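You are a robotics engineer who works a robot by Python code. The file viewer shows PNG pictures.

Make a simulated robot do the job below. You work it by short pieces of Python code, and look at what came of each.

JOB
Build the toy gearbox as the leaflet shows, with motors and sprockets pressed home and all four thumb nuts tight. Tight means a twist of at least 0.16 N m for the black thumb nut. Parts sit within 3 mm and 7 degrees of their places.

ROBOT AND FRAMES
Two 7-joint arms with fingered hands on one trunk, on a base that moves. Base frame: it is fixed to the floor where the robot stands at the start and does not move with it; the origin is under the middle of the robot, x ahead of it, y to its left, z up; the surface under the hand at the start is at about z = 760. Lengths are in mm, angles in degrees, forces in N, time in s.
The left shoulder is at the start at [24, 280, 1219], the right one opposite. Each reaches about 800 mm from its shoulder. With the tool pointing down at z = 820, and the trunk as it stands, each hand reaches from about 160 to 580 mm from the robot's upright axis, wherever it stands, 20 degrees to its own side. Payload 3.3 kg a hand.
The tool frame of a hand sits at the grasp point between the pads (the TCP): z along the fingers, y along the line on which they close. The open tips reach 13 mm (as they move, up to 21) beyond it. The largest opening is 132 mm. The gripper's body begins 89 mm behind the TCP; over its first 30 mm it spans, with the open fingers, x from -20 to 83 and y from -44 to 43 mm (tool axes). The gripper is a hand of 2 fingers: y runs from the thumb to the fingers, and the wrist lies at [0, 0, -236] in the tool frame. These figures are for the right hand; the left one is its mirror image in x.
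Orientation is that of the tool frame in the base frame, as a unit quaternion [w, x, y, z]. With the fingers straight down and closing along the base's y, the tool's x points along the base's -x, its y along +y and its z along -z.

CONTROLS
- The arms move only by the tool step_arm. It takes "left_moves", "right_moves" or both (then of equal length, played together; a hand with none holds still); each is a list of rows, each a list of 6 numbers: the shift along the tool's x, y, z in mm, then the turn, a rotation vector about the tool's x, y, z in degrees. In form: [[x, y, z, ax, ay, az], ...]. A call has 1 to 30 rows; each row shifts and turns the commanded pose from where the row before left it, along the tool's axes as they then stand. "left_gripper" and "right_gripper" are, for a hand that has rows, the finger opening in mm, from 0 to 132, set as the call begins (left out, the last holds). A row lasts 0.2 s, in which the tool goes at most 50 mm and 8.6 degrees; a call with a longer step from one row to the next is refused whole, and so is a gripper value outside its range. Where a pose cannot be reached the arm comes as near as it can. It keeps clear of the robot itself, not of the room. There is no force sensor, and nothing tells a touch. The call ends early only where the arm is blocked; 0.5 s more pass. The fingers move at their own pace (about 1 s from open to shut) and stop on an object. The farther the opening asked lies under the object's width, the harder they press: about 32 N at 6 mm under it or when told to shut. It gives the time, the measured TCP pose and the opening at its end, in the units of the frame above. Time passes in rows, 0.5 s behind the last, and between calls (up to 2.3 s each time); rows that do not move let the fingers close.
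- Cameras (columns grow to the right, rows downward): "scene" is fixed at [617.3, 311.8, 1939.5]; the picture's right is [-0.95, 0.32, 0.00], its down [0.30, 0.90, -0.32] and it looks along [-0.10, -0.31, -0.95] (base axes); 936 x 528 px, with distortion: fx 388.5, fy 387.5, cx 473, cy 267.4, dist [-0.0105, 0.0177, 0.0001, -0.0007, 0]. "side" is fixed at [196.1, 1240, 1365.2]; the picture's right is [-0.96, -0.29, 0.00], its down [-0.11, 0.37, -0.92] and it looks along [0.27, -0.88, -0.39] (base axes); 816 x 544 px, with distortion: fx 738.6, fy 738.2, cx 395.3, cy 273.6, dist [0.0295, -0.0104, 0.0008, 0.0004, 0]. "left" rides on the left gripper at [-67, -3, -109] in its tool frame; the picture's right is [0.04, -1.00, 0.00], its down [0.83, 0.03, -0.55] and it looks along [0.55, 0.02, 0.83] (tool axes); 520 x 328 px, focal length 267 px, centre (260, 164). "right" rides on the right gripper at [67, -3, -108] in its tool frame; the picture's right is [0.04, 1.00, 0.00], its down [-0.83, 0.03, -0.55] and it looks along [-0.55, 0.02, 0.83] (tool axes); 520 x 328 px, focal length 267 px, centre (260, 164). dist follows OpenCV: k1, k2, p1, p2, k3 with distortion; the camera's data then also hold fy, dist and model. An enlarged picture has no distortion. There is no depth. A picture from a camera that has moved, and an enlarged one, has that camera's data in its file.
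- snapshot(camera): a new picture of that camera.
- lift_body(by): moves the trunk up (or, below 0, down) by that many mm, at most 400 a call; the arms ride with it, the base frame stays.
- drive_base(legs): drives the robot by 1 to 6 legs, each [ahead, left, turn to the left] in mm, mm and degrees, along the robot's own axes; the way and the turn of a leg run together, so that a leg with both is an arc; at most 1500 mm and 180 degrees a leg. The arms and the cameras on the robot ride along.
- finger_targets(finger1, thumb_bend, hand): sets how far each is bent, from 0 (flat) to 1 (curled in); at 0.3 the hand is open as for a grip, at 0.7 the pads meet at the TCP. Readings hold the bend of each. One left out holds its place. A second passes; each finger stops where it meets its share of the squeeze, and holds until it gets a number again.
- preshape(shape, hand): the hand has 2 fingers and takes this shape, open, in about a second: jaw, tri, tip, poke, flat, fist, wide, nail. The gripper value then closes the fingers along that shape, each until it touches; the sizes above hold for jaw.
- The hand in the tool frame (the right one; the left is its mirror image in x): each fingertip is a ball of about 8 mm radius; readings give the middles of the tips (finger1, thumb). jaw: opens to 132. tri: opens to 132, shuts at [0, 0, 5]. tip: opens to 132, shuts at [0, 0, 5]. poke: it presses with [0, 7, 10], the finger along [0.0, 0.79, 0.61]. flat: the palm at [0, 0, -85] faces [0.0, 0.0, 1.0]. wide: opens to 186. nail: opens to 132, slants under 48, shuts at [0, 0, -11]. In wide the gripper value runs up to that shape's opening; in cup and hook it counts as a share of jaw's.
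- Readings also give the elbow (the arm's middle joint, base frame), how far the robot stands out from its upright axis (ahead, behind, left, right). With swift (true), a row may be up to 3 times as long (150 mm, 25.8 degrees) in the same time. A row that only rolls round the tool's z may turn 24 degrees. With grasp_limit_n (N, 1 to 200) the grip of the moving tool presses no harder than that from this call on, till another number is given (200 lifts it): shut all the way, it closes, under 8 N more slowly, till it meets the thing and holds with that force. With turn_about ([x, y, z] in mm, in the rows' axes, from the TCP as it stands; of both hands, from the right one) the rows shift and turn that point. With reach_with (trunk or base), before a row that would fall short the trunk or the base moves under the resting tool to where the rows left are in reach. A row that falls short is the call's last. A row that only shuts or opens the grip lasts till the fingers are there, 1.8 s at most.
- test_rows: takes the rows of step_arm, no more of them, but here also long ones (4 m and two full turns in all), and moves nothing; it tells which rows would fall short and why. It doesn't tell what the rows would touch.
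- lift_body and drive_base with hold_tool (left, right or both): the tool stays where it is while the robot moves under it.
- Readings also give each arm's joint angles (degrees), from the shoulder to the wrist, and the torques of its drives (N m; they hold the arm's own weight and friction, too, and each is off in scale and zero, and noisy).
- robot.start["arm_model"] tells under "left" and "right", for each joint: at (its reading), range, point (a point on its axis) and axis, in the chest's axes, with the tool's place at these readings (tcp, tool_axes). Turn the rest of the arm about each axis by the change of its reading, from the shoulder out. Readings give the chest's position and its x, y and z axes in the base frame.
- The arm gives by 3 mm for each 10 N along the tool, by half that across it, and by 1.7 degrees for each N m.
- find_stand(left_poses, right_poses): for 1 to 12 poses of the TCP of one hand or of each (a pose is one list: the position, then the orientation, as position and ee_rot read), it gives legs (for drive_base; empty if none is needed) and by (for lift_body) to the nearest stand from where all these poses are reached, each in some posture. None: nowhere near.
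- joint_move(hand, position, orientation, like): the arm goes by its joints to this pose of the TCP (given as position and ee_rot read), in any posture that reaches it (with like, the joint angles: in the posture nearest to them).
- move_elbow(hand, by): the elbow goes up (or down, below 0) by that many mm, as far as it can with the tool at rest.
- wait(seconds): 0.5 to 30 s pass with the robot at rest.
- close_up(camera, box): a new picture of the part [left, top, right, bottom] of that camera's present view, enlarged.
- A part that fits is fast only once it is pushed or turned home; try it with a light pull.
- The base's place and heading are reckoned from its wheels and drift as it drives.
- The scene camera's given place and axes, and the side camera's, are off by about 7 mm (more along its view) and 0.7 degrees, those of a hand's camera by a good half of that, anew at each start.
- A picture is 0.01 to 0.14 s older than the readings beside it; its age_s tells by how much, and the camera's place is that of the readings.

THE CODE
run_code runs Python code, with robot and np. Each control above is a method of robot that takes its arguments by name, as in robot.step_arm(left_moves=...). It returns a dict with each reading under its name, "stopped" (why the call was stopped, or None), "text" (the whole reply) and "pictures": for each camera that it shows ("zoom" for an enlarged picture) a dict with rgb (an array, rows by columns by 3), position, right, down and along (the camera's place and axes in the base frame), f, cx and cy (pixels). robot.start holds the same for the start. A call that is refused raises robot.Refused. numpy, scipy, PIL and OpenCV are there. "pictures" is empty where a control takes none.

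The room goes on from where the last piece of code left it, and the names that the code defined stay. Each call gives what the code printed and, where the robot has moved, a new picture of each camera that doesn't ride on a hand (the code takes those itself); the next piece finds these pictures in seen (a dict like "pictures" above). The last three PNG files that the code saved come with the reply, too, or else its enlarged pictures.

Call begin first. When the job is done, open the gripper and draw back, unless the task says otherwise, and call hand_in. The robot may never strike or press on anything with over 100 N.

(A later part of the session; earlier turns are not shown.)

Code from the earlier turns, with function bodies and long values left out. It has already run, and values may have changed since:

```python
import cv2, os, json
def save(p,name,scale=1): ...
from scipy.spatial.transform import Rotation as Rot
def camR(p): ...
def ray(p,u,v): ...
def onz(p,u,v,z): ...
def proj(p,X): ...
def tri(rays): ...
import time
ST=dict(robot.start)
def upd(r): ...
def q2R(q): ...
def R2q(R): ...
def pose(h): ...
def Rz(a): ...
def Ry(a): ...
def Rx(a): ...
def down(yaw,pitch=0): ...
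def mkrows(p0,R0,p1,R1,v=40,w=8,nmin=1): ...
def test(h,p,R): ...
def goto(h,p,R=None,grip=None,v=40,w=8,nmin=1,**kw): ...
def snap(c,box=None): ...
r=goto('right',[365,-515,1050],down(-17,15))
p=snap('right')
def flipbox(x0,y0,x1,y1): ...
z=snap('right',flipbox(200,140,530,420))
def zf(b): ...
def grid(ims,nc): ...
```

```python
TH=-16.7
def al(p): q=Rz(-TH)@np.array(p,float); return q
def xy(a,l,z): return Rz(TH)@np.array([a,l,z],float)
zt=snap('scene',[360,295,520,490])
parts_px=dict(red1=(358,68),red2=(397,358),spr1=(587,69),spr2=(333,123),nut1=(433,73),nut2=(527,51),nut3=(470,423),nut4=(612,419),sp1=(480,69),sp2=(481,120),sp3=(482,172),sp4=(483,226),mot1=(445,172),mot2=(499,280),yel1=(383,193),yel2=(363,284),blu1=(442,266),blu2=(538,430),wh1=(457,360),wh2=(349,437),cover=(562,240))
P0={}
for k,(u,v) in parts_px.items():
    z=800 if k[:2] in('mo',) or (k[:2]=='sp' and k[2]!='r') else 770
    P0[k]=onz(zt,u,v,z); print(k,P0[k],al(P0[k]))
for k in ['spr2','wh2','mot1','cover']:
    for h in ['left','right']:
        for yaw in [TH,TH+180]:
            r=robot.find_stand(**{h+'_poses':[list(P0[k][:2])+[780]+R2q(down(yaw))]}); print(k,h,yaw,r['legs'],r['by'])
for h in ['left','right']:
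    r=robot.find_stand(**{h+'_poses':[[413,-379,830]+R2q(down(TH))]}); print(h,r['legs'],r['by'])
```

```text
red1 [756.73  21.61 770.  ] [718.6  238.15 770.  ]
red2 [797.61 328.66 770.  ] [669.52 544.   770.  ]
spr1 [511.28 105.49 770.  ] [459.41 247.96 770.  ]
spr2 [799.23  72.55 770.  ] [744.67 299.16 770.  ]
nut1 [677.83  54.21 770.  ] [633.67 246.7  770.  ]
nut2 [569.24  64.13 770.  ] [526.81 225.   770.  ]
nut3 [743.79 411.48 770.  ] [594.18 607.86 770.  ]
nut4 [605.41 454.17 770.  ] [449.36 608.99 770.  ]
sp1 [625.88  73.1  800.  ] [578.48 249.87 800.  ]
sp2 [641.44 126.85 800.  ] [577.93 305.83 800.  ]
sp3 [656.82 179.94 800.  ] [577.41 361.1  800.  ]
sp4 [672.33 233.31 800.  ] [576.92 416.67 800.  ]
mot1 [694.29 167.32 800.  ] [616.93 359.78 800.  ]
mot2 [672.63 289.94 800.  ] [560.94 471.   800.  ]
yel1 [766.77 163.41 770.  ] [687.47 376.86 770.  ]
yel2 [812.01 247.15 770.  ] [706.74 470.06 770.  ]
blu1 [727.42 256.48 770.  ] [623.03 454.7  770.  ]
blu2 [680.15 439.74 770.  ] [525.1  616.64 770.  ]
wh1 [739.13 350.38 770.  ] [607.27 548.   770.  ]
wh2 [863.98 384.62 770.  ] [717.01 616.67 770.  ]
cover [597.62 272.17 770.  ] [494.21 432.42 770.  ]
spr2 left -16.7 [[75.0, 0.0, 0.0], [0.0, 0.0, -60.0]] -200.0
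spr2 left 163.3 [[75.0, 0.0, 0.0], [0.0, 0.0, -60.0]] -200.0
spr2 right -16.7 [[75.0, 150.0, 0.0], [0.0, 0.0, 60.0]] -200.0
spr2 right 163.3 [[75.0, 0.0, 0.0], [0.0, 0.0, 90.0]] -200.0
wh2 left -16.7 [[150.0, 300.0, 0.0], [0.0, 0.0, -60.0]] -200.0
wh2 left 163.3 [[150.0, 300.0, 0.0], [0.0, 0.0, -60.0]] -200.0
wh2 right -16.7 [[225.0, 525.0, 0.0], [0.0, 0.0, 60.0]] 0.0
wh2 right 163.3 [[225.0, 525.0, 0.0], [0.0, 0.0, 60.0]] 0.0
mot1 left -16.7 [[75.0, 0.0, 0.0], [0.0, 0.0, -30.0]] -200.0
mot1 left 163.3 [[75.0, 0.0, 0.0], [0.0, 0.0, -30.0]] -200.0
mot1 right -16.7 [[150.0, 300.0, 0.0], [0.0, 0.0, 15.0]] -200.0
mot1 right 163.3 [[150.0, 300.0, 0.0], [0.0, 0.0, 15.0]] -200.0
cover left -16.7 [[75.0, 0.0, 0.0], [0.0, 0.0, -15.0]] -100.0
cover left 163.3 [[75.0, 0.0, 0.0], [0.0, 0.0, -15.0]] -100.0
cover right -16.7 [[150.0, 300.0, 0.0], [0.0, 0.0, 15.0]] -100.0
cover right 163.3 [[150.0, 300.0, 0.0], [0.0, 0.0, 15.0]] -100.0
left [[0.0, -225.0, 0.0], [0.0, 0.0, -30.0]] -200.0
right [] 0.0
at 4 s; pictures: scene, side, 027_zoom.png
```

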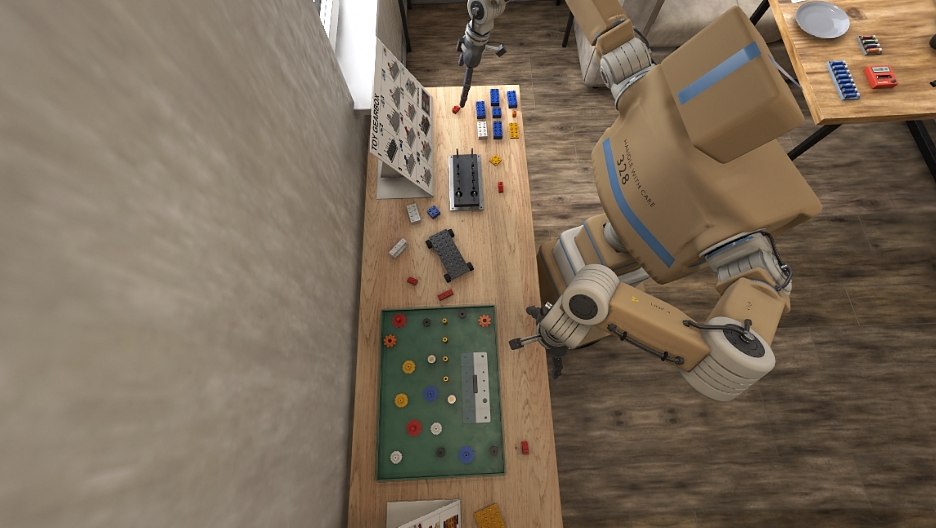

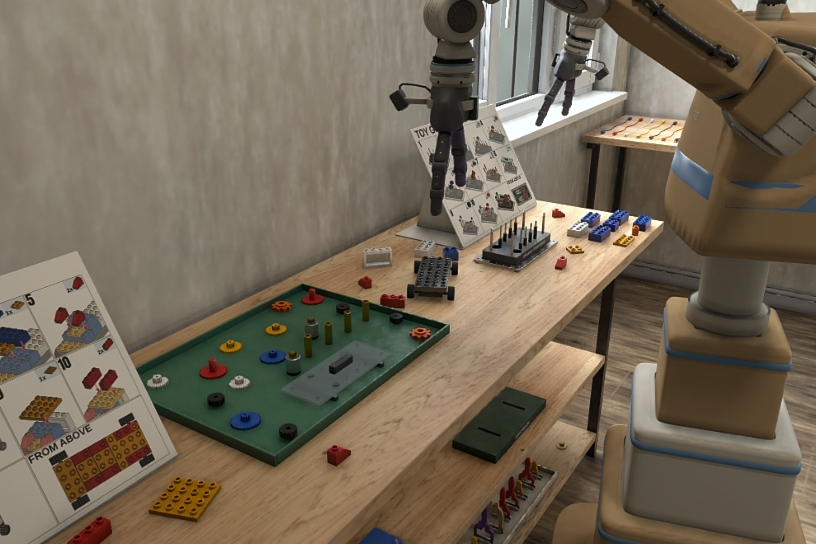

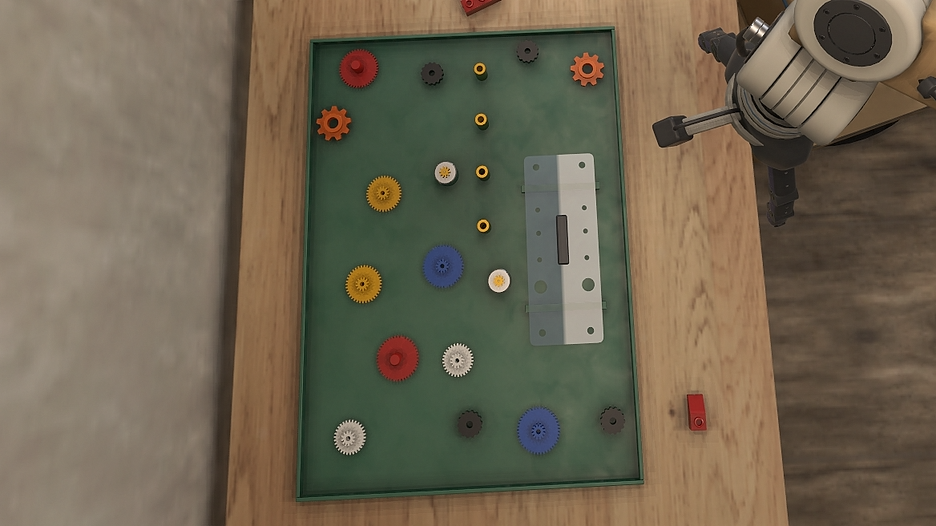

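```python
from scipy.optimize import least_squares
AM=robot.start['arm_model']
def fk_chest(h,q):
    m=AM[h]; R=np.eye(3); t=np.zeros(3); pts=[]
    for i in range(7):
        ax=np.array(m['axis'][i]); ax=ax/np.linalg.norm(ax); pt=np.array(m['point'][i])
        pts.append(R@pt+t)
        Ri=Rot.from_rotvec(ax*np.radians(q[i]-m['at'][i])).as_matrix()
        t=R@(pt-Ri@pt)+t; R=R@Ri
    return R@np.array(m['tcp'])+t, R@np.array(m['tool_axes']).T, np.array(pts)
def fk(h,q=None):
    if q is None: q=ST[h+'_joint angles']
    p,R,pts=fk_chest(h,q); C=np.array(ST['chest axes']).T; c=np.array(ST['chest position'])
    return C@p+c,C@R,pts@C.T+c
print(fk('right')[0],pose('right')[0],ST['right_joint angles'])
print(fk_chest('right',[0,0,0,0,0,0,0])[2])
def ik(h,p,R,ntry=12,seed=0):
    # p,R in chest frame; returns solution with best margin
    rng=np.random.default_rng(seed); rg=np.array(AM[h]['range']); best=[]
    mid=rg.mean(1); hw=(rg[:,1]-rg[:,0])/2
    def f(q):
        pp,RR,_=fk_chest(h,q)
        return np.r_[(pp-p),3*Rot.from_matrix(RR.T@R).as_rotvec(degrees=True),1.0*((q-mid)/hw)**4]
    for i in range(ntry):
        q0=np.array(AM[h]['at']) if i==0 else rng.uniform(rg[:,0],rg[:,1])
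        s=least_squares(f,np.clip(q0,rg[:,0]+1,rg[:,1]-1),bounds=(rg[:,0],rg[:,1]),max_nfev=60)
        e=np.linalg.norm(s.fun[:6])
        if e<1: best.append((round(float(np.min(np.minimum(s.x-rg[:,0],rg[:,1]-s.x))),1),s.x))
    best.sort(key=lambda x:-x[0]); return best
t=time.time()
for dz in [-400,-300,-200]:
  for (x,y) in [(420,-280),(350,-450),(200,-600),(50,-650),(300,-650),(420,-100)]:
    b=ik('right',np.array([x,y,dz]),down(0),ntry=4)
    print(dz,x,y,b[0] if b else None)
print(time.time()-t)
```

```text
[ 356.83 -514.52 1054.81] [ 361.8 -512.6 1052.1] [157.8, 70.2, -142.5, 107.2, -85.4, 10.2, 46.1]
[[  14.9  -215.      0.7 ]
 [  14.94 -281.      0.63]
 [  15.3  -280.99  -86.76]
 [  44.45 -280.86 -290.49]
 [  16.93 -280.7  -488.66]
 [  17.26 -280.61 -559.43]
 [  17.46 -280.58 -614.45]]
-400 420 -280 (19.6, array([  90.23,   29.02, -116.14,   81.62,  -64.4 ,    4.03,   53.43]))
-400 350 -450 (18.4, array([ 94.06,  -4.6 , 121.24,  93.01,  58.91,   2.73,  92.03]))
-400 200 -600 (24.1, array([ 31.04,  94.46, -61.27,  94.82, -59.88,   1.36,   1.87]))
-400 50 -650 (32.7, array([126.13,  59.54, 114.34,  98.04,  32.16,  10.69,  20.87]))
-400 300 -650 (17.2, array([  81.99,   69.67, -109.28,   52.23,  -66.83,   13.64,  -14.16]))
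-400 420 -100 (19.0, array([  88.92,   -1.42, -116.88,   65.43,  -64.97,   10.03,   69.29]))
-300 420 -280 (17.5, array([ 108.8 ,   29.53, -122.84,   91.28,  -66.5 ,   15.95,   60.3 ]))
-300 350 -450 (10.4, array([ 115.85,   60.69, -127.58,  100.09,  -73.64,    9.71,   36.67]))
-300 200 -600 None
-300 50 -650 (20.4, array([ 37.14, 126.6 , -81.56, 105.35, -46.94,  18.22, -11.57]))
-300 300 -650 (4.1, array([ 114.89,   71.82, -130.13,   59.42,  -79.89,   14.67,  -13.79]))
-300 420 -100 (19.8, array([ 106.38,   -0.05, -119.95,   77.12,  -64.15,   22.66,   77.96]))
-200 420 -280 (15.5, array([ 125.71,   26.68, -128.39,   92.11,  -68.48,   30.86,   60.46]))
-200 350 -450 (5.4, array([ 138.8 ,   54.62, -139.77,  100.44,  -78.6 ,   24.26,   36.36]))
-200 200 -600 None
-200 50 -650 (2.1, array([ -37.26,  144.88, -100.67,  105.79,   53.28,   32.37,   23.83]))
-200 300 -650 None
-200 420 -100 (20.0, array([ 122.07,   -1.05, -122.48,   78.51,  -63.96,   37.99,   79.  ]))
9.250134944915771
at 4 s; pictures: none, as the robot has not moved
```

```python
r=goto('right',[400,-300,1000],down(TH))
print(pose('right')[0],ST['right_joint angles'])
r=upd(robot.drive_base(legs=[[-10,-120,0]])); print(ST['robot x, y, heading'],pose('right')[0])
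r=goto('right',[400,-379,940],down(TH))
print(pose('right')[0],ST['right_joint angles'],ST['chest position'])
r=upd(robot.wait(seconds=1)); print(pose('right')[0],ST['right_ee_rot'])
r=upd(robot.wait(seconds=1)); print(pose('right')[0],ST['right_ee_rot'])
p=snap('right'); save(p['rgb'][::-1,::-1],'a.png',2); print(p['position'])
```

```text
goto err right [2.6 0.7 0.6] 0.5332625877902812
[ 402.6 -299.3 1000.6] [128.9, 33.9, -129.7, 103.2, -66.6, 26.2, 80.5]
[-7.9, -117.1, -0.3] [ 393.5 -420.8 1001.2]
goto err right [-3.9  0.   0. ] 0.18731719922374965
[ 396.1 -379.   940. ] [117.0, 28.8, -125.3, 102.0, -63.8, 17.2, 86.8] [-1.0, -119.6, 1217.9]
[ 396.1 -379.1  940. ] [0.0, 0.144, 0.99, -0.001]
[ 396.1 -379.1  940. ] [0.0, 0.144, 0.99, -0.001]
[ 331.9 -363.2 1047.1]
at 11 s; pictures: scene, side, a.png
```

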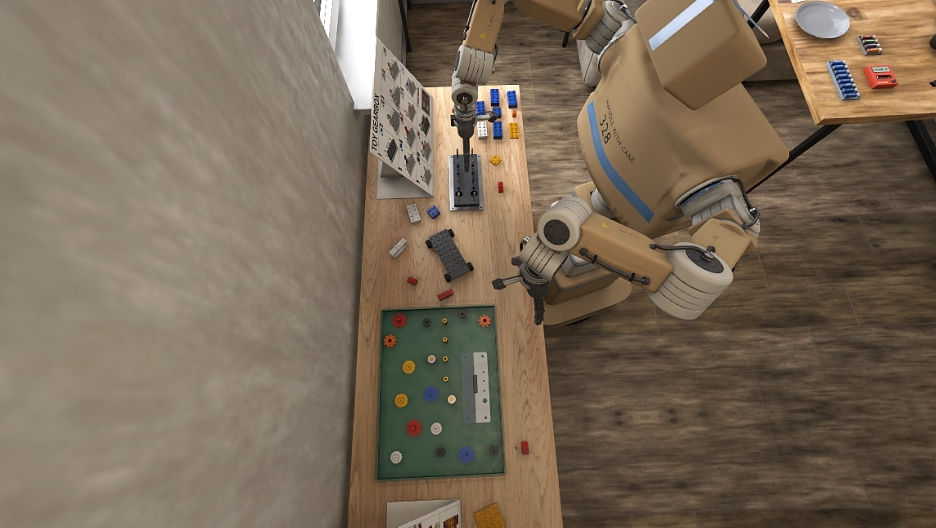

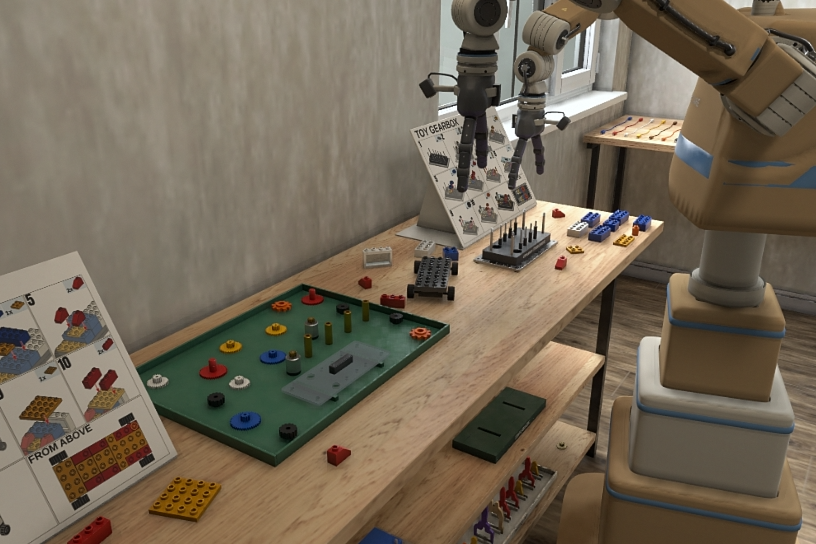

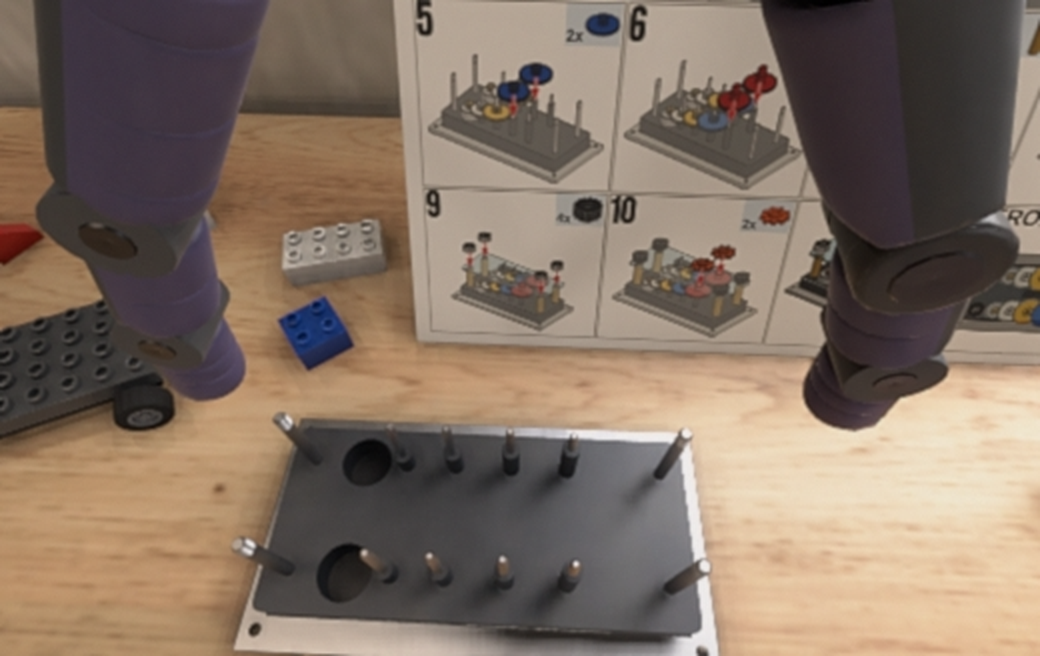

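```python
def mosaic(c='right',Z=3,box=None):
    W,H=(520,328) if c in('left','right') else ((936,528) if c=='scene' else (816,544))
    base=snap(c)
    x0,y0,x1,y1=box if box is not None else (0,0,W,H)
    w,h=W/Z,H/Z
    nx=max(1,int(np.ceil((x1-x0)/(w-3)-0.06))); ny=max(1,int(np.ceil((y1-y0)/(h-3)-0.1)))
    F=base['f']*Z; CX=(base['cx']-x0)*Z; CY=(base['cy']-y0)*Z
    OW,OH=int((x1-x0)*Z),int((y1-y0)*Z)
    acc=np.zeros((OH,OW,3),np.float32); wt=np.zeros((OH,OW),np.float32)
    xs=np.linspace(x0,max(x0,x1-w),nx) if nx>1 else [(x0+x1-w)/2]
    ys=np.linspace(y0,max(y0,y1-h),ny) if ny>1 else [(y0+y1-h)/2]
    for yy in ys:
        for xx in xs:
            xx=min(max(xx,0),W-w); yy=min(max(yy,0),H-h)
            z=robot.close_up(camera=c,box=[float(xx),float(yy),float(xx+w),float(yy+h)])['pictures']['zoom']
            s=F/z['f']; M=np.array([[s,0,CX-s*z['cx']+PO*(s-1)],[0,s,CY-s*z['cy']+PO*(s-1)]])
            m=np.ones(z['rgb'].shape[:2],np.float32); m[:2]=m[-2:]=.01; m[:,:2]=m[:,-2:]=.01
            mm=cv2.warpAffine(m,M,(OW,OH)); acc+=cv2.warpAffine(z['rgb'].astype(np.float32),M,(OW,OH),borderMode=cv2.BORDER_REPLICATE)*mm[...,None]; wt+=mm
    out={k:base[k] for k in('position','right','down','along')}
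    out.update(rgb=np.clip(acc/np.maximum(wt,1e-6)[...,None],0,255).astype(np.uint8),f=F,cx=CX,cy=CY)
    return out
PO=0.5
t=time.time(); m=mosaic('right',3); print(time.time()-t); save(m['rgb'][::-1,::-1],'a.png')
for b in [[100,50,200,113],[100.5,50.5,186.7,104.9],[100,50,150,82]]:
    z=robot.close_up(camera='right',box=b); print(z['text'],[z['pictures']['zoom'][k] for k in('f','cx','cy')])
print(upd(robot.wait(seconds=.5))['clock'])
```

```text
5.878773212432861
5.20 times; it has an f, cx and cy of its own [1386.5, 832.0, 593.0]
6.03 times; it has an f, cx and cy of its own [1607.6, 961.8, 684.3]
10.25 times; it has an f, cx and cy of its own [2733.0, 1643.8, 1168.5]
11.8
at 12 s; pictures: scene, side, a.png
```

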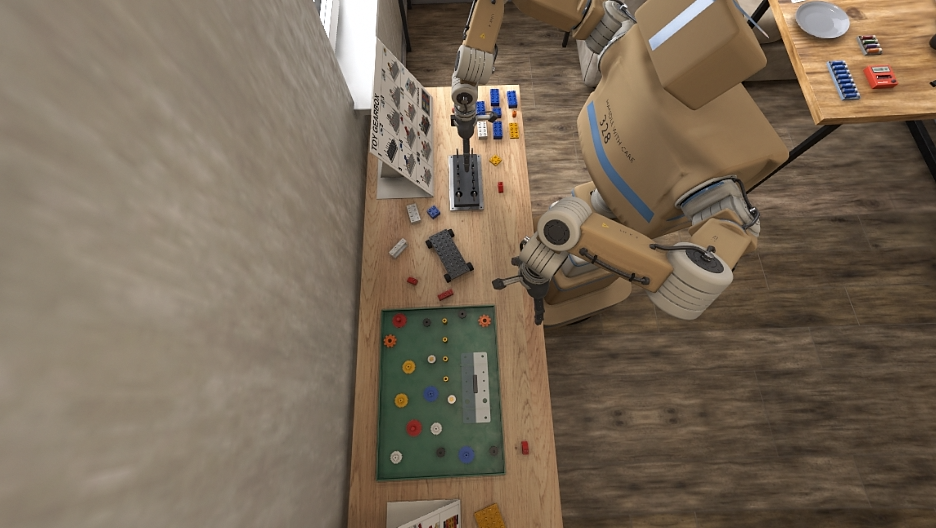

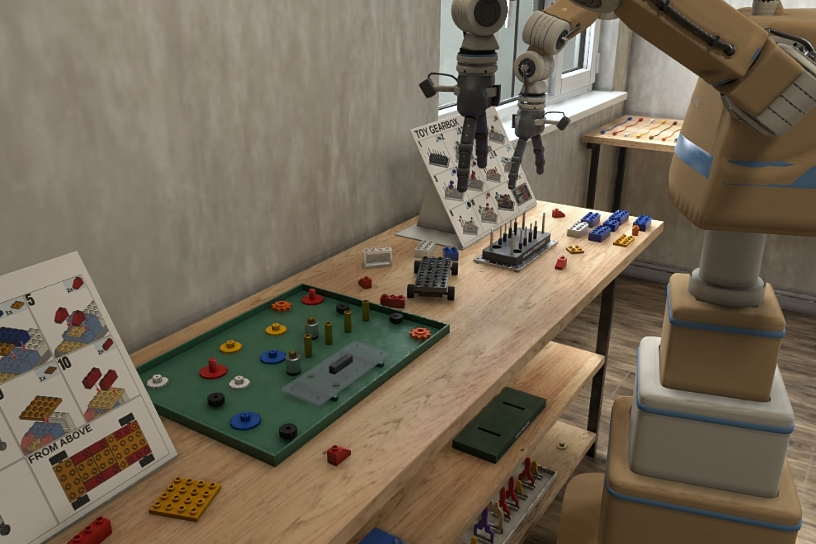

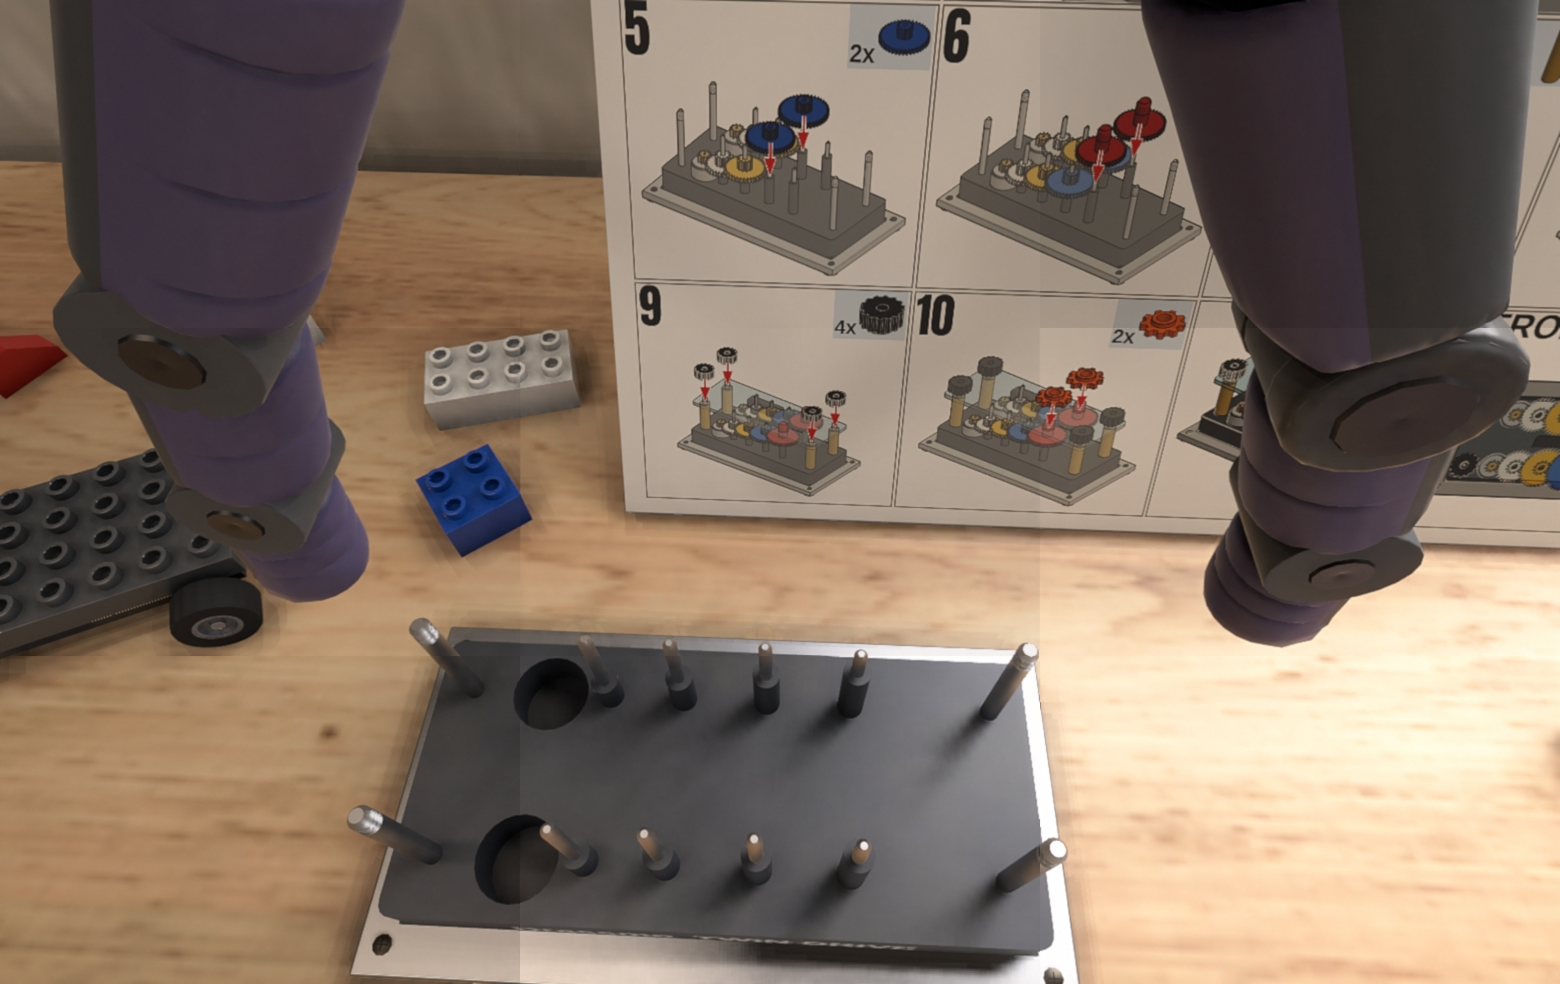

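```python
import pickle
V=[]
def view(h='right',Z=3,box=None):
    upd(robot.wait(seconds=.5))
    m=mosaic(h,Z,box); m['tp'],m['tR']=pose(h); m['q']=list(ST[h+'_joint angles']); return m
G0=np.array([413,-379,0.])
specs=[(0,0,-30,0,930),(45,0,-10,-20,930),(90,0,0,-30,930),(90,0,0,0,900),(90,0,0,40,900),(90,-15,0,-30,920),(135,0,15,-10,930),(180,0,20,0,930),(90,12,-20,-20,930),(0,-15,-30,0,910),(-45,0,-15,15,930),(-75,0,0,30,930)]
for yaw,pit,da,dl,z in specs:
    p=G0+xy(da,dl,z); R=down(TH+yaw,pit)
    t=test('right',p,R)
    if not t.startswith('every'): print(yaw,t); continue
    goto('right',p,R); V.append(view()); print(yaw,pit,pose('right')[0]-p,ST['right_joint angles'])
save(grid([cv2.resize(v['rgb'],(390,246),interpolation=cv2.INTER_AREA) for v in V],4),'a.png')
```

```text
0 0 [ 0.83  0.78 -1.4 ] [115.8, 28.7, -124.4, 105.3, -63.4, 14.9, 90.5]
goto err right [ 1.03 -2.22 -0.3 ] 0.1730517107943512
45 0 [ 1.13 -2.12 -0.3 ] [114.8, 31.7, -124.9, 100.9, -64.7, 15.4, 38.2]
90 0 [0.52 1.03 1.  ] [114.2, 32.3, -124.2, 98.0, -66.3, 16.2, -10.4]
goto err right [-0.3 -2.6 -0.7] 0.35039627603949985
90 0 [ 0.1 -2.3 -0.5] [108.6, 27.5, -123.6, 94.2, -63.8, 13.3, -7.9]
90 0 [0.31 0.39 0.4 ] [107.0, 20.7, -121.2, 89.3, -64.3, 14.9, -5.7]
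goto err right [-1.28  0.73  1.8 ] 0.305695782544393
90 -15 [-1.78  0.33  1.7 ] [110.9, 17.2, -126.4, 89.1, -75.7, 17.9, -7.2]
goto err right [ 0.21 -0.41 -2.1 ] 0.27751013439533645
135 0 [ 0.01 -0.01 -1.7 ] [114.2, 27.1, -127.1, 92.4, -63.1, 18.9, -55.1]
180 0 [0.34 1.35 0.5 ] [114.5, 24.5, -128.3, 89.5, -62.0, 21.4, -100.1]
goto err right [0.2  0.71 1.9 ] 0.5493071137908309
90 12 [0.4  0.41 1.5 ] [106.4, 47.7, -109.9, 107.5, -66.6, 9.7, -12.9]
0 -15 [ 0.73 -0.02 -0.9 ] [104.2, 24.2, -120.0, 80.5, -72.6, 30.0, 70.7]
-45 0 [-0.04  0.12 -0.9 ] [109.1, 27.6, -116.2, 97.7, -70.4, 13.1, 130.5]
-75 0 [-0.62  0.27 -1.6 ] [105.5, 24.6, -111.6, 89.7, -74.6, 13.0, 156.0]
at 36 s; pictures: scene, side, a.png
```

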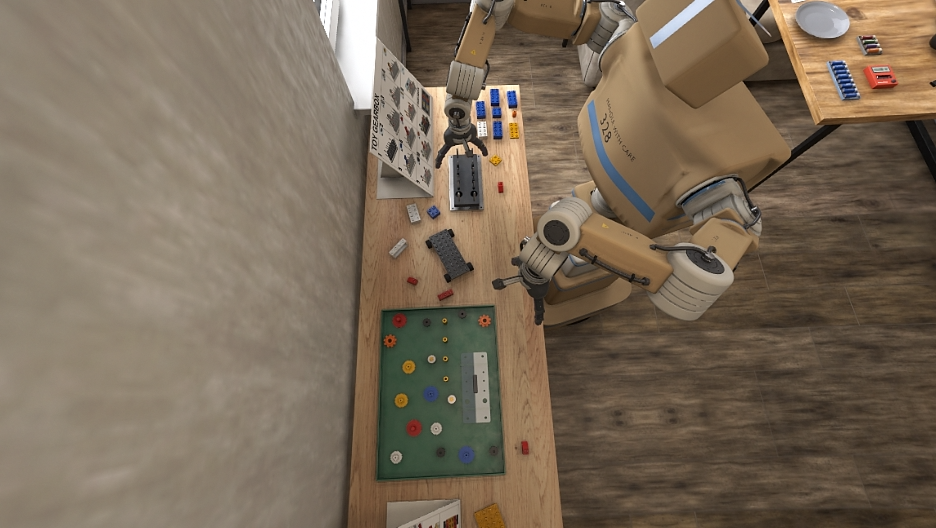

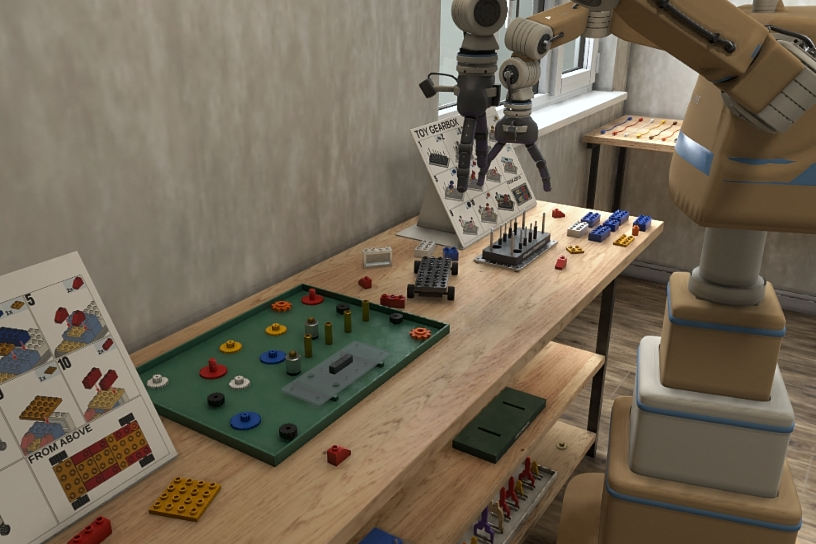

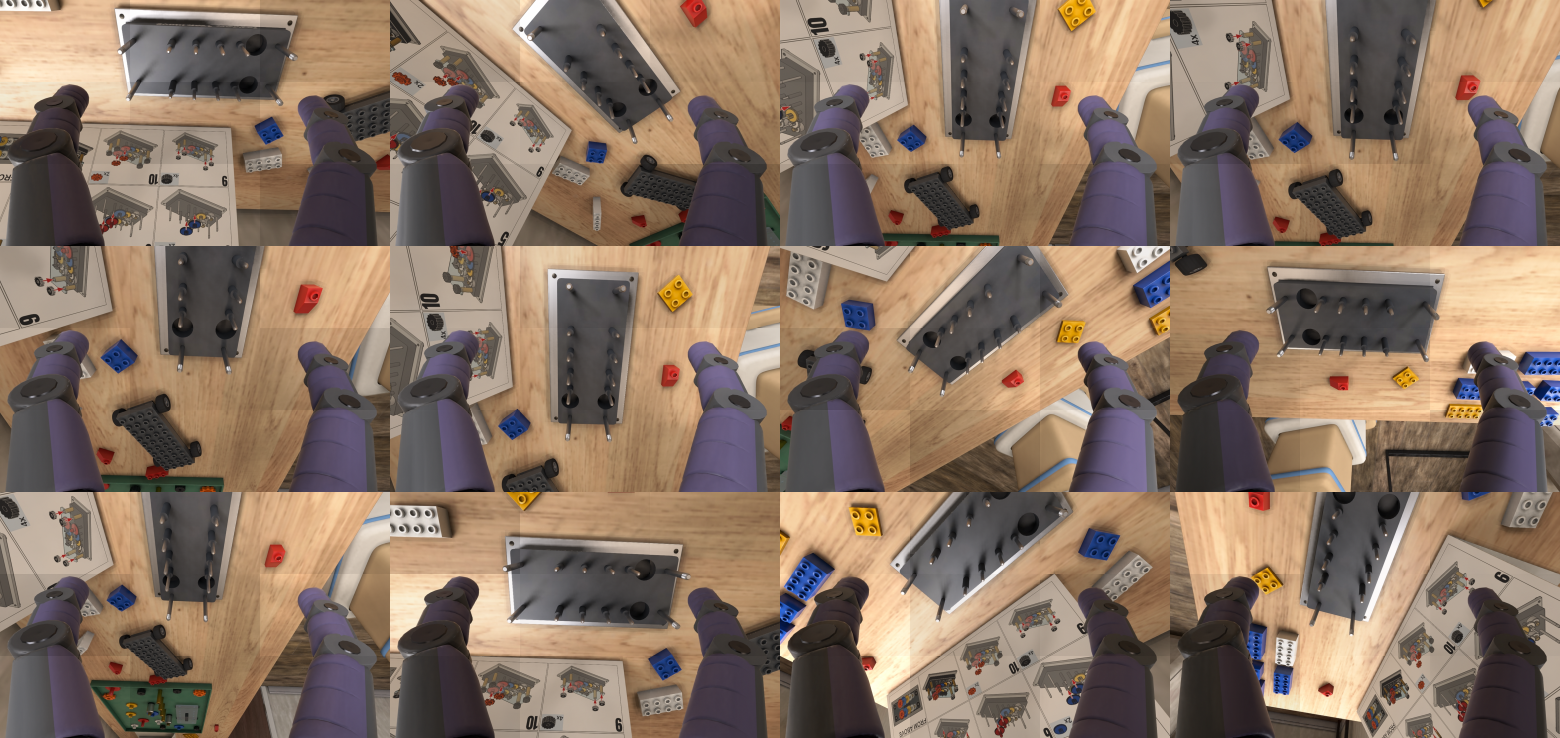

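```python
pickle.dump(V,open('V.pkl','wb'))
def orth(R):
    U,_,Vt=np.linalg.svd(R); return U@Vt
def rectify(p,o,ex,ey,W,H,s):
    # picture of the plane o+ex*u*s+ey*v*s (u,v pixel indices)
    K=np.array([[p['f'],0,p['cx']-.5],[0,p['f'],p['cy']-.5],[0,0,1]])
    Hm=K@camR(p)@np.c_[np.array(ex)*s,np.array(ey)*s,np.array(o)-p['position']]
    im=cv2.warpPerspective(p['rgb'],Hm,(W,H),flags=cv2.INTER_LINEAR|cv2.WARP_INVERSE_MAP)
    return im,Hm
# finger mask + tile seams
fm=np.full((984,1560),255,np.uint8)
cv2.fillPoly(fm,[np.array([[0,984],[10,560],[190,350],[370,320],[380,450],[330,640],[440,984]]),np.array([[1140,984],[1190,560],[1170,370],[1320,360],[1530,620],[1560,984]])],0)
for x in(520,1040): fm[:,x-10:x+10]=0
for y in(328,656): fm[y-10:y+10]=0
sift=cv2.SIFT_create(contrastThreshold=0.012,nfeatures=6000)
ea,el=xy(1,0,0),xy(0,1,0)
# leaflet plane guess
planes=[(xy(290,-600,760),ea,el,1400,2200,.33),(xy(625,-650,760),np.array(xy(.5,0,.866)),el,900,1500,.33)]
FE=[]
for v in V:
    fs=[]
    for o,ex,ey,W,H,s in planes:
        im,Hm=rectify(v,o,ex,ey,W,H,s)
        mk=cv2.erode(cv2.warpPerspective(fm,Hm,(W,H),flags=cv2.INTER_NEAREST|cv2.WARP_INVERSE_MAP),np.ones((15,15),np.uint8))
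        g=cv2.cvtColor(im,cv2.COLOR_RGB2GRAY)
        k,d=sift.detectAndCompute(g,mk)
        if d is None: fs.append(None); continue
        pt=np.array([x.pt for x in k])-0.25; uv=cv2.perspectiveTransform(pt[None],Hm)[0]+.5
        fs.append((pt*s,uv,d))
    FE.append(fs)
print([[0 if f is None else len(f[0]) for f in fs] for fs in FE])
bf=cv2.BFMatcher(); pairs=[]
for i in range(len(V)):
    for j in range(i+1,len(V)):
        for pl in range(2):
            A,B=FE[i][pl],FE[j][pl]
            if A is None or B is None or len(B[0])<3: continue
            for m,n in bf.knnMatch(A[2],B[2],k=2):
                if m.distance<.75*n.distance and np.linalg.norm(A[0][m.queryIdx]-B[0][m.trainIdx])<25:
                    pairs.append((i,j,pl,m.queryIdx,m.trainIdx))
print(len(pairs)); 
C=np.zeros((12,12),int)
for i,j,*_ in pairs: C[i,j]+=1
print(C)
```

```text
[[2492, 2145], [2308, 1194], [2290, 706], [1904, 449], [1663, 367], [2148, 787], [1523, 77], [1312, 0], [2029, 627], [2590, 1328], [3266, 3279], [2981, 2137]]
22571
[[   0  923  393  352  272  288   44   41  388 1092  959  633]
 [   0    0  550  469  398  272   64   20  581  798  363  338]
 [   0    0    0  830  344  569  154   55  750  408  231  228]
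 [   0    0    0    0  491  333  123   40  857  397  145  233]
 [   0    0    0    0    0  245  132   48  480  318  138  150]
 [   0    0    0    0    0    0  151   70  277  484  179  156]
 [   0    0    0    0    0    0    0  133  108   66   49   72]
 [   0    0    0    0    0    0    0    0   38   29   49   90]
 [   0    0    0    0    0    0    0    0    0  453  189  217]
 [   0    0    0    0    0    0    0    0    0    0  787  590]
 [   0    0    0    0    0    0    0    0    0    0    0 1447]
 [   0    0    0    0    0    0    0    0    0    0    0    0]]
at 36 s; pictures: none, as the robot has not moved
```

```python
par={}
def find(x):
    while par.setdefault(x,x)!=x:
        par[x]=par[par[x]]; x=par[x]
    return x
for i,j,pl,a,b in pairs: par[find((i,pl,a))]=find((j,pl,b))
tr={}
for x in list(par): tr.setdefault(find(x),[]).append(x)
tracks=[]
for t in tr.values():
    vs=[x[0] for x in t]
    if len(set(vs))==len(vs) and len(vs)>=3: tracks.append([(i,FE[i][pl][1][a]) for i,pl,a in t])
print(len(tracks))
ci=np.array([i for t in tracks for i,_ in t]); pi=np.array([k for k,t in enumerate(tracks) for _ in t]); uv=np.array([u for t in tracks for _,u in t])
F=V[0]['f']; nrm=(uv-[V[0]['cx'],V[0]['cy']])/F
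Rn=np.array([orth(camR(v)).T for v in V]); Pn=np.array([v['position'] for v in V],float)  # nominal cam->world
def triall(Rc,Pc,w,fs=1):
    d=np.einsum('nij,nj->ni',Rc[ci],np.c_[nrm/fs,np.ones(len(nrm))]); d/=np.linalg.norm(d,axis=1)[:,None]
    M=(np.eye(3)-d[:,:,None]*d[:,None,:])*w[:,None,None]
    A=np.zeros((len(tracks),3,3)); b=np.zeros((len(tracks),3))
    np.add.at(A,pi,M); np.add.at(b,pi,np.einsum('nij,nj->ni',M,Pc[ci]))
    X=np.linalg.solve(A+1e-9*np.eye(3),b[...,None])[...,0]
    c=np.einsum('nji,nj->ni',Rc[ci],X[pi]-Pc[ci])
    return X,(c[:,:2]/c[:,2:]*fs-nrm)*F,c[:,2]
def cams(x):
    dR=Rot.from_rotvec(x[:3],degrees=True).as_matrix(); e=x[7:].reshape(-1,6)
    Rc=Rot.from_rotvec(e[:,:3],degrees=True).as_matrix()@Rn@dR
    Pc=Pn+Rn@x[3:6]+e[:,3:]
    return Rc,Pc
x=np.zeros(7+6*len(V)); w=np.ones(len(ci)); dep=np.full(len(ci),300.)
for it,sg in enumerate([20,8,3,1.5,1,1,.8]):
    def f(x):
        Rc,Pc=cams(x); X,r,_=triall(Rc,Pc,w*(300/dep)**2,1+x[6]*1e-3); e=x[7:].reshape(-1,6)
        return np.r_[(r*np.sqrt(w)[:,None]).ravel()/1.5,(e[:,:3]/.15).ravel(),(e[:,3:]/.5).ravel(),x[6]/3]
    s=least_squares(f,x,max_nfev=4,x_scale=1.,diff_step=None); x=s.x
    for _ in range(3):
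        X,r,dep=triall(*cams(x),w*(300/dep)**2,1+x[6]*1e-3); dep=np.clip(dep,100,1000); rr=np.linalg.norm(r,axis=1); w=1/(1+(rr/sg)**2)**2+1e-6
    print(np.median(rr),x[:7])
print(x[7:].reshape(-1,6))
```

```text
2519
0.4524294283145105 [-0.32  0.09 -0.26  0.41  3.01  1.5   1.04]
0.21395247371859732 [-0.12  0.22 -0.41 -0.16  5.43  5.67 -0.  ]
0.20105597053714624 [-0.12  0.28 -0.48 -0.37  5.51  5.47  0.08]
0.18813800592047555 [-0.12  0.26 -0.47 -0.3   5.47  5.42  0.38]
0.17623876776593622 [-0.12  0.25 -0.45 -0.24  5.44  5.48  0.41]
0.17537029838364895 [-0.12  0.24 -0.45 -0.22  5.41  5.53  0.4 ]
0.16771633965480132 [-0.12  0.24 -0.45 -0.21  5.4   5.54  0.4 ]
[[ 0.04 -0.05 -0.03  0.24  0.34  0.2 ]
 [ 0.07  0.03  0.01  0.2   0.25  0.41]
 [ 0.07 -0.   -0.08 -0.24  0.09 -0.09]
 [-0.01  0.05  0.08  0.17 -1.05  0.12]
 [-0.09 -0.08  0.04  0.07  0.64 -0.01]
 [ 0.02  0.06  0.06  0.08  0.4  -0.33]
 [-0.06  0.01 -0.07  0.27 -0.84  0.64]
 [-0.   -0.01 -0.01  0.08 -0.05  0.28]
 [ 0.    0.01 -0.05  0.07  0.36 -1.02]
 [-0.13  0.    0.06 -0.21 -0.03 -0.08]
 [ 0.08 -0.03  0.03  0.44  0.34  0.14]
 [-0.05  0.11 -0.02 -1.18 -0.46 -0.26]]
at 36 s; pictures: none, as the robot has not moved
```

```python
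HE={'right':(Rot.from_rotvec(x[:3],degrees=True).as_matrix(),x[3:6].copy())}
FS=1.0004
def setcam(p,Rc,Pc):
    p=dict(p); p['position']=np.array(Pc); p['right'],p['down'],p['along']=Rc.T; return p
def cal(p,h='right'):
    R=orth(camR(p)).T; dR,dt=HE[h]
    p=setcam(p,R@dR,np.array(p['position'])+R@dt); p['f']=p['f']*FS; return p
Rc,Pc=cams(x); VB=[setcam(v,Rc[i],Pc[i]) for i,v in enumerate(V)]
for v in VB: v['f']=v['f']*FS
Xall,r,dep=triall(Rc,Pc,w,FS); rr=np.linalg.norm(r,axis=1)
bad=np.zeros(len(tracks)); np.maximum.at(bad,pi,rr); good=bad<.8
T=Xall[good]; T=T[np.abs(T[:,2]-760)<8]
for sg in(3,1,.5,.3):
    A=np.c_[T[:,0]-413,T[:,1]+379,np.ones(len(T))]; co=np.linalg.lstsq(A,T[:,2],rcond=None)[0]; e=A@co-T[:,2]; T=T[np.abs(e)<sg*2]
print(len(T),co,np.degrees(co[:2]),e.std())
ims=[]
for i in(0,9,7,5):
    im,_=rectify(VB[i],xy(570,-130,790),-el,-ea,780,400,.3); ims.append(im)
save(grid(ims,2),'a.png')
save(VB[9]['rgb'][120:620,400:1300][::-1,::-1],'b.png',1.5)
save(VB[7]['rgb'][50:550,330:1230],'c.png',1.5)
```

```text
235 [ -0.    -0.   759.48] [-0.03 -0.06] 0.4231175727472269
at 36 s; pictures: a.png, b.png, c.png
```

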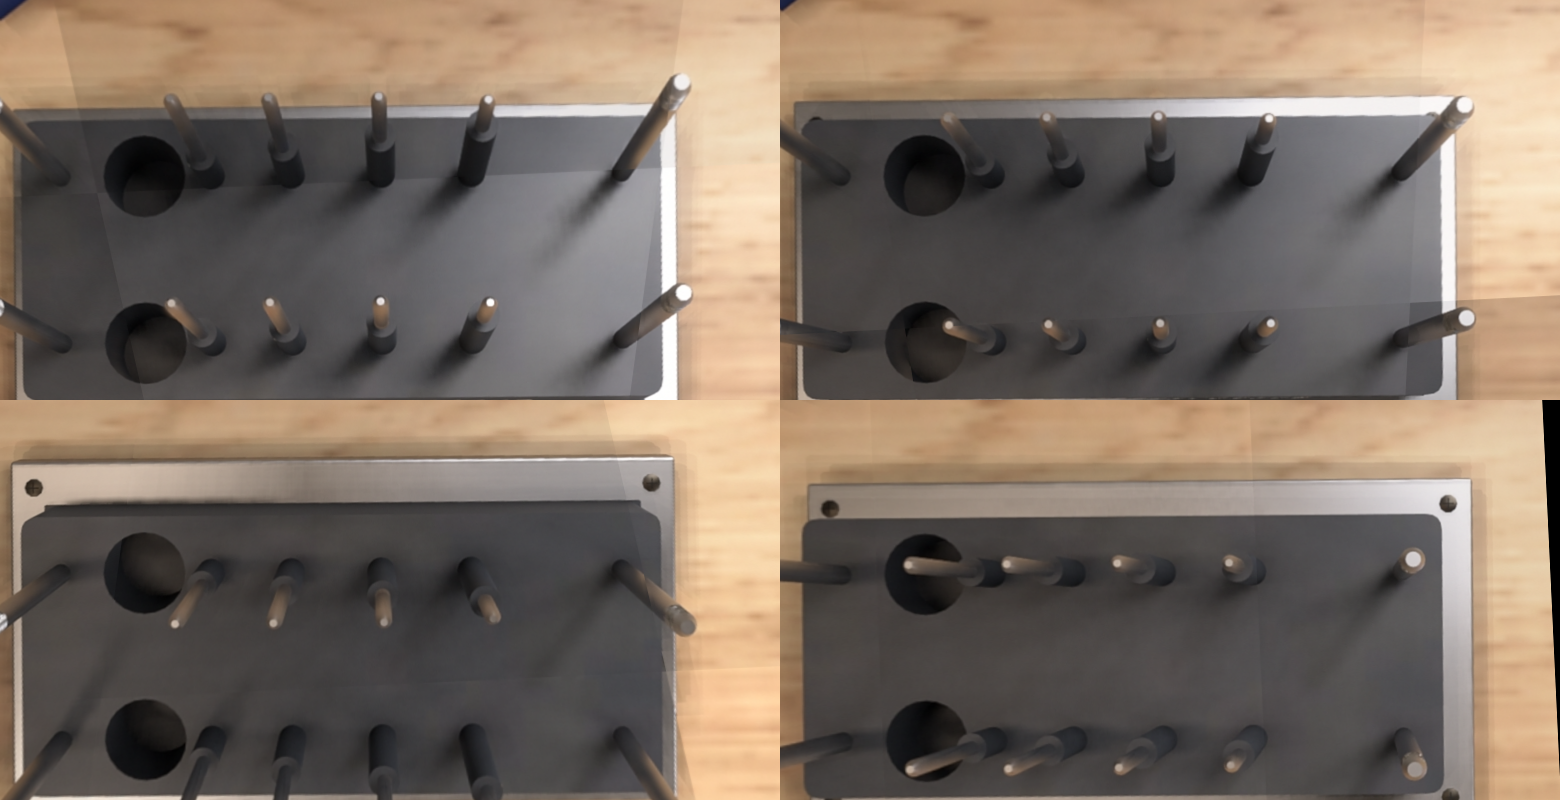

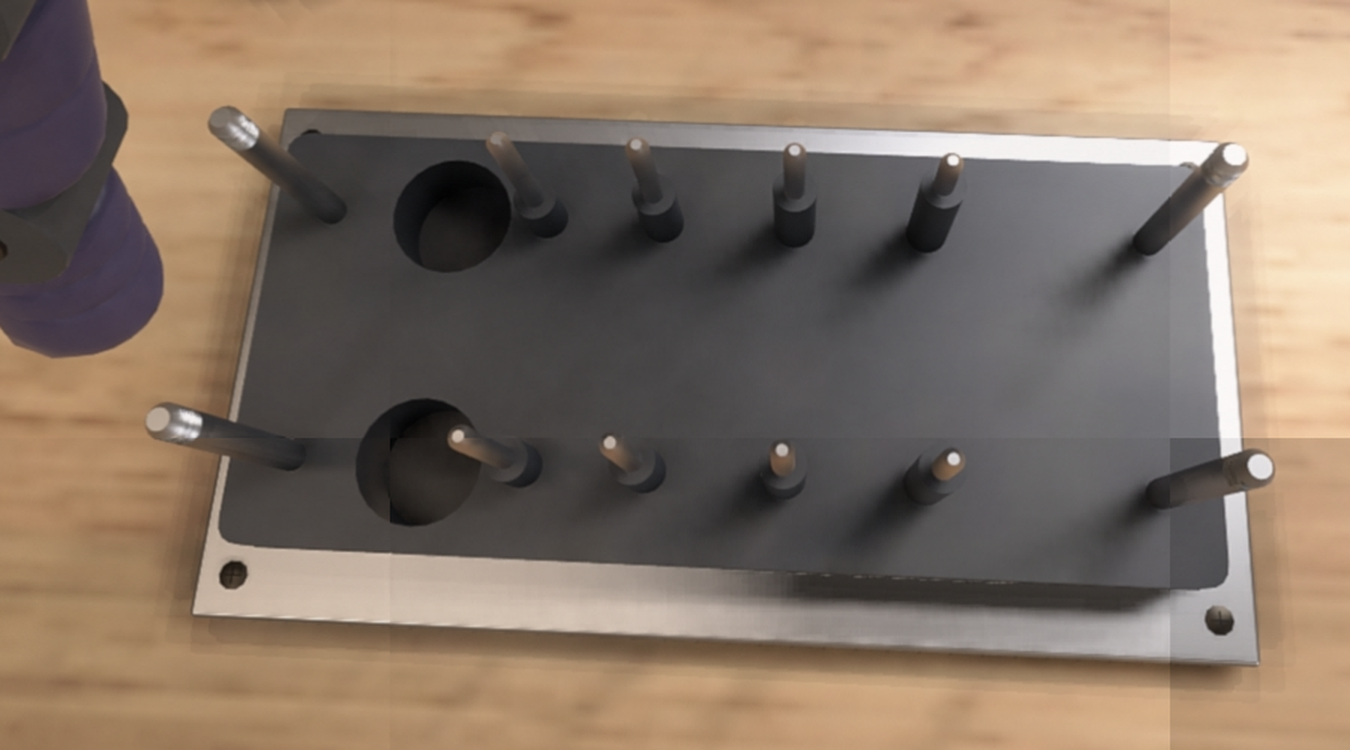

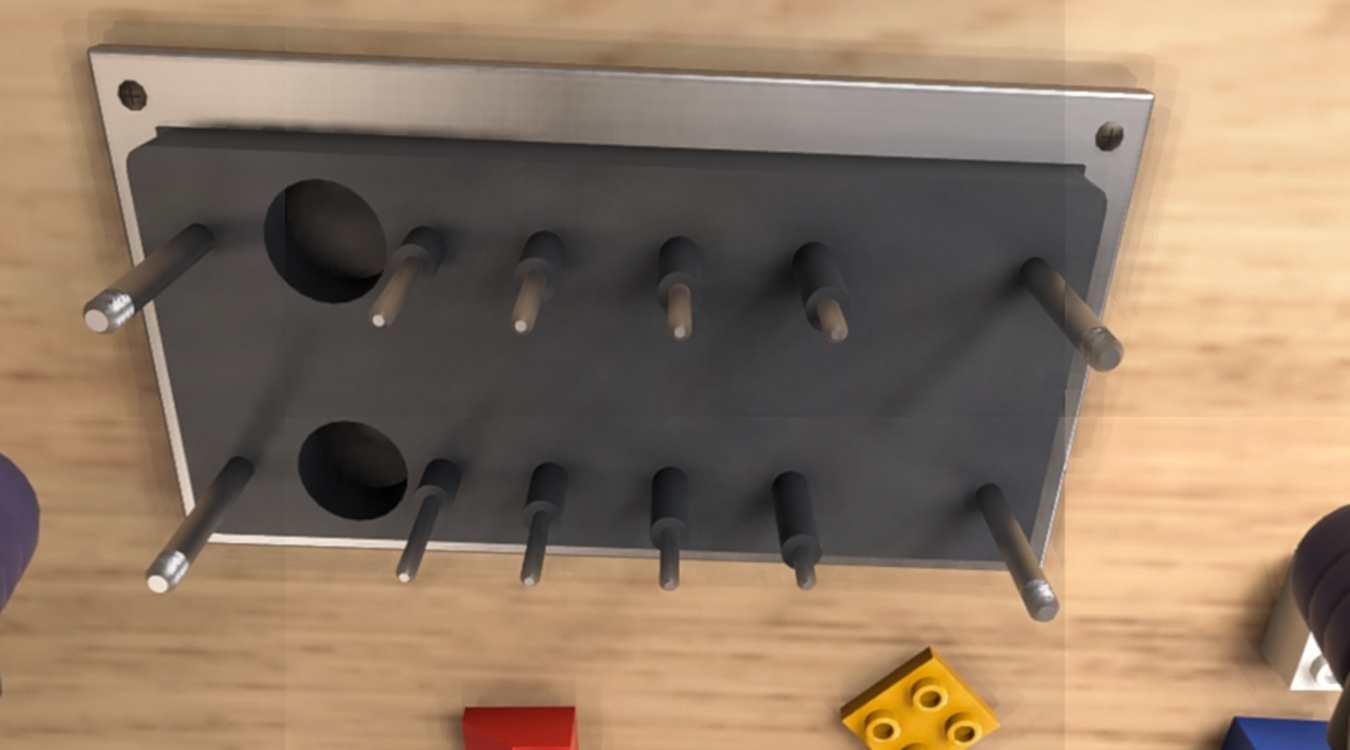

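```python
c9=dict(PFL=(222,120),PNL=(159,420),PFR=(1234,155),PNR=(1261,467),F1=(498,139),F2=(636,144),F3=(794,150),F4=(953,160),N1=(457,436),N2=(610,442),N3=(782,449),N4=(954,458),MF=(452,216),MN=(417,462),plFL=(286,109),plFR=(1222,143),shF3=(794,200),shF4=(943,197),shN3=(783,472),shF2=(654,196),shF1=(535,203))
c7=dict(PFL=(97,320),PNL=(157,582),PFR=(1104,355),PNR=(1044,608),F1=(378,320),F2=(520,326),F3=(680,332),F4=(836,335),N1=(403,577),N2=(529,580),N3=(669,584),N4=(807,583),MF=(325,241),MN=(353,470),plFL=(89,51),plFR=(1154,97),shF3=(679,289),shF4=(827,307),shN3=(669,532),shF2=(535,273),shF1=(413,260))
GP={}
for k in c9:
    X,e=tri([ray(VB[9],1300-c9[k][0]/1.5,620-c9[k][1]/1.5),ray(VB[7],330+c7[k][0]/1.5,50+c7[k][1]/1.5)]); GP[k]=X; print(k,al(X),np.round(e,2))
for n,(X,Y),z in [('scNL',(233,574),768),('scNR',(1220,620),768),('plNL',(193,613),768),('plNR',(1259,662),768),('blk',(700,566),790),('blkL',(250,350),790),('blkR',(1215,350),790),('blkF',(720,146),790)]:
    print(n,al(onz(VB[9],1300-X/1.5,620-Y/1.5,z)))
for n,(X,Y),z in [('scFL',(132,95),768),('scFR',(1109,135),768)]: print(n,al(onz(VB[7],330+X/1.5,50+Y/1.5,z)))
```

```text
PFL [ 517.52 -147.46  839.68] [0.08 0.08]
PNL [ 467.31 -147.67  839.6 ] [0.07 0.07]
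PFR [ 519.36 -316.38  839.41] [0.46 0.46]
PNR [ 468.93 -317.41  838.63] [0.41 0.41]
F1 [ 518.12 -193.05  834.86] [0.19 0.19]
F2 [ 518.26 -217.01  835.05] [0.03 0.03]
F3 [ 518.49 -244.16  834.99] [0.1 0.1]
F4 [ 518.64 -271.26  833.18] [0.04 0.04]
N1 [ 467.76 -193.1   834.74] [0.01 0.01]
N2 [ 468.09 -217.4   834.48] [0.01 0.01]
N3 [ 468.41 -244.59  834.33] [0.01 0.01]
N4 [ 468.64 -271.82  832.12] [0.1 0.1]
MF [ 518.02 -172.45  787.71] [0.05 0.05]
MN [ 467.51 -172.73  787.53] [0.21 0.21]
plFL [ 547.92 -123.97  768.35] [0.17 0.17]
plFR [ 549.68 -340.19  768.54] [0.31 0.31]
shF3 [ 518.06 -244.1   808.95] [0.05 0.05]
shF4 [ 517.91 -271.65  815.25] [0.03 0.03]
shN3 [ 467.13 -244.55  810.22] [0.04 0.04]
shF2 [ 518.73 -216.7   805.34] [0.07 0.07]
shF1 [ 518.23 -192.21  798.84] [0.04 0.04]
scNL [ 444.71 -131.66  768.  ]
scNR [ 446.39 -333.71  768.  ]
plNL [ 436.75 -124.96  768.  ]
plNR [ 438.85 -340.97  768.  ]
blk [ 450.93 -229.58  790.  ]
blkL [ 487.43 -136.51  790.  ]
blkR [ 497.04 -328.61  790.  ]
blkF [ 535.46 -227.58  790.  ]
scFL [ 540.13 -130.98  768.  ]
scFR [ 542.02 -332.66  768.  ]
at 36 s; pictures: none, as the robot has not moved
```

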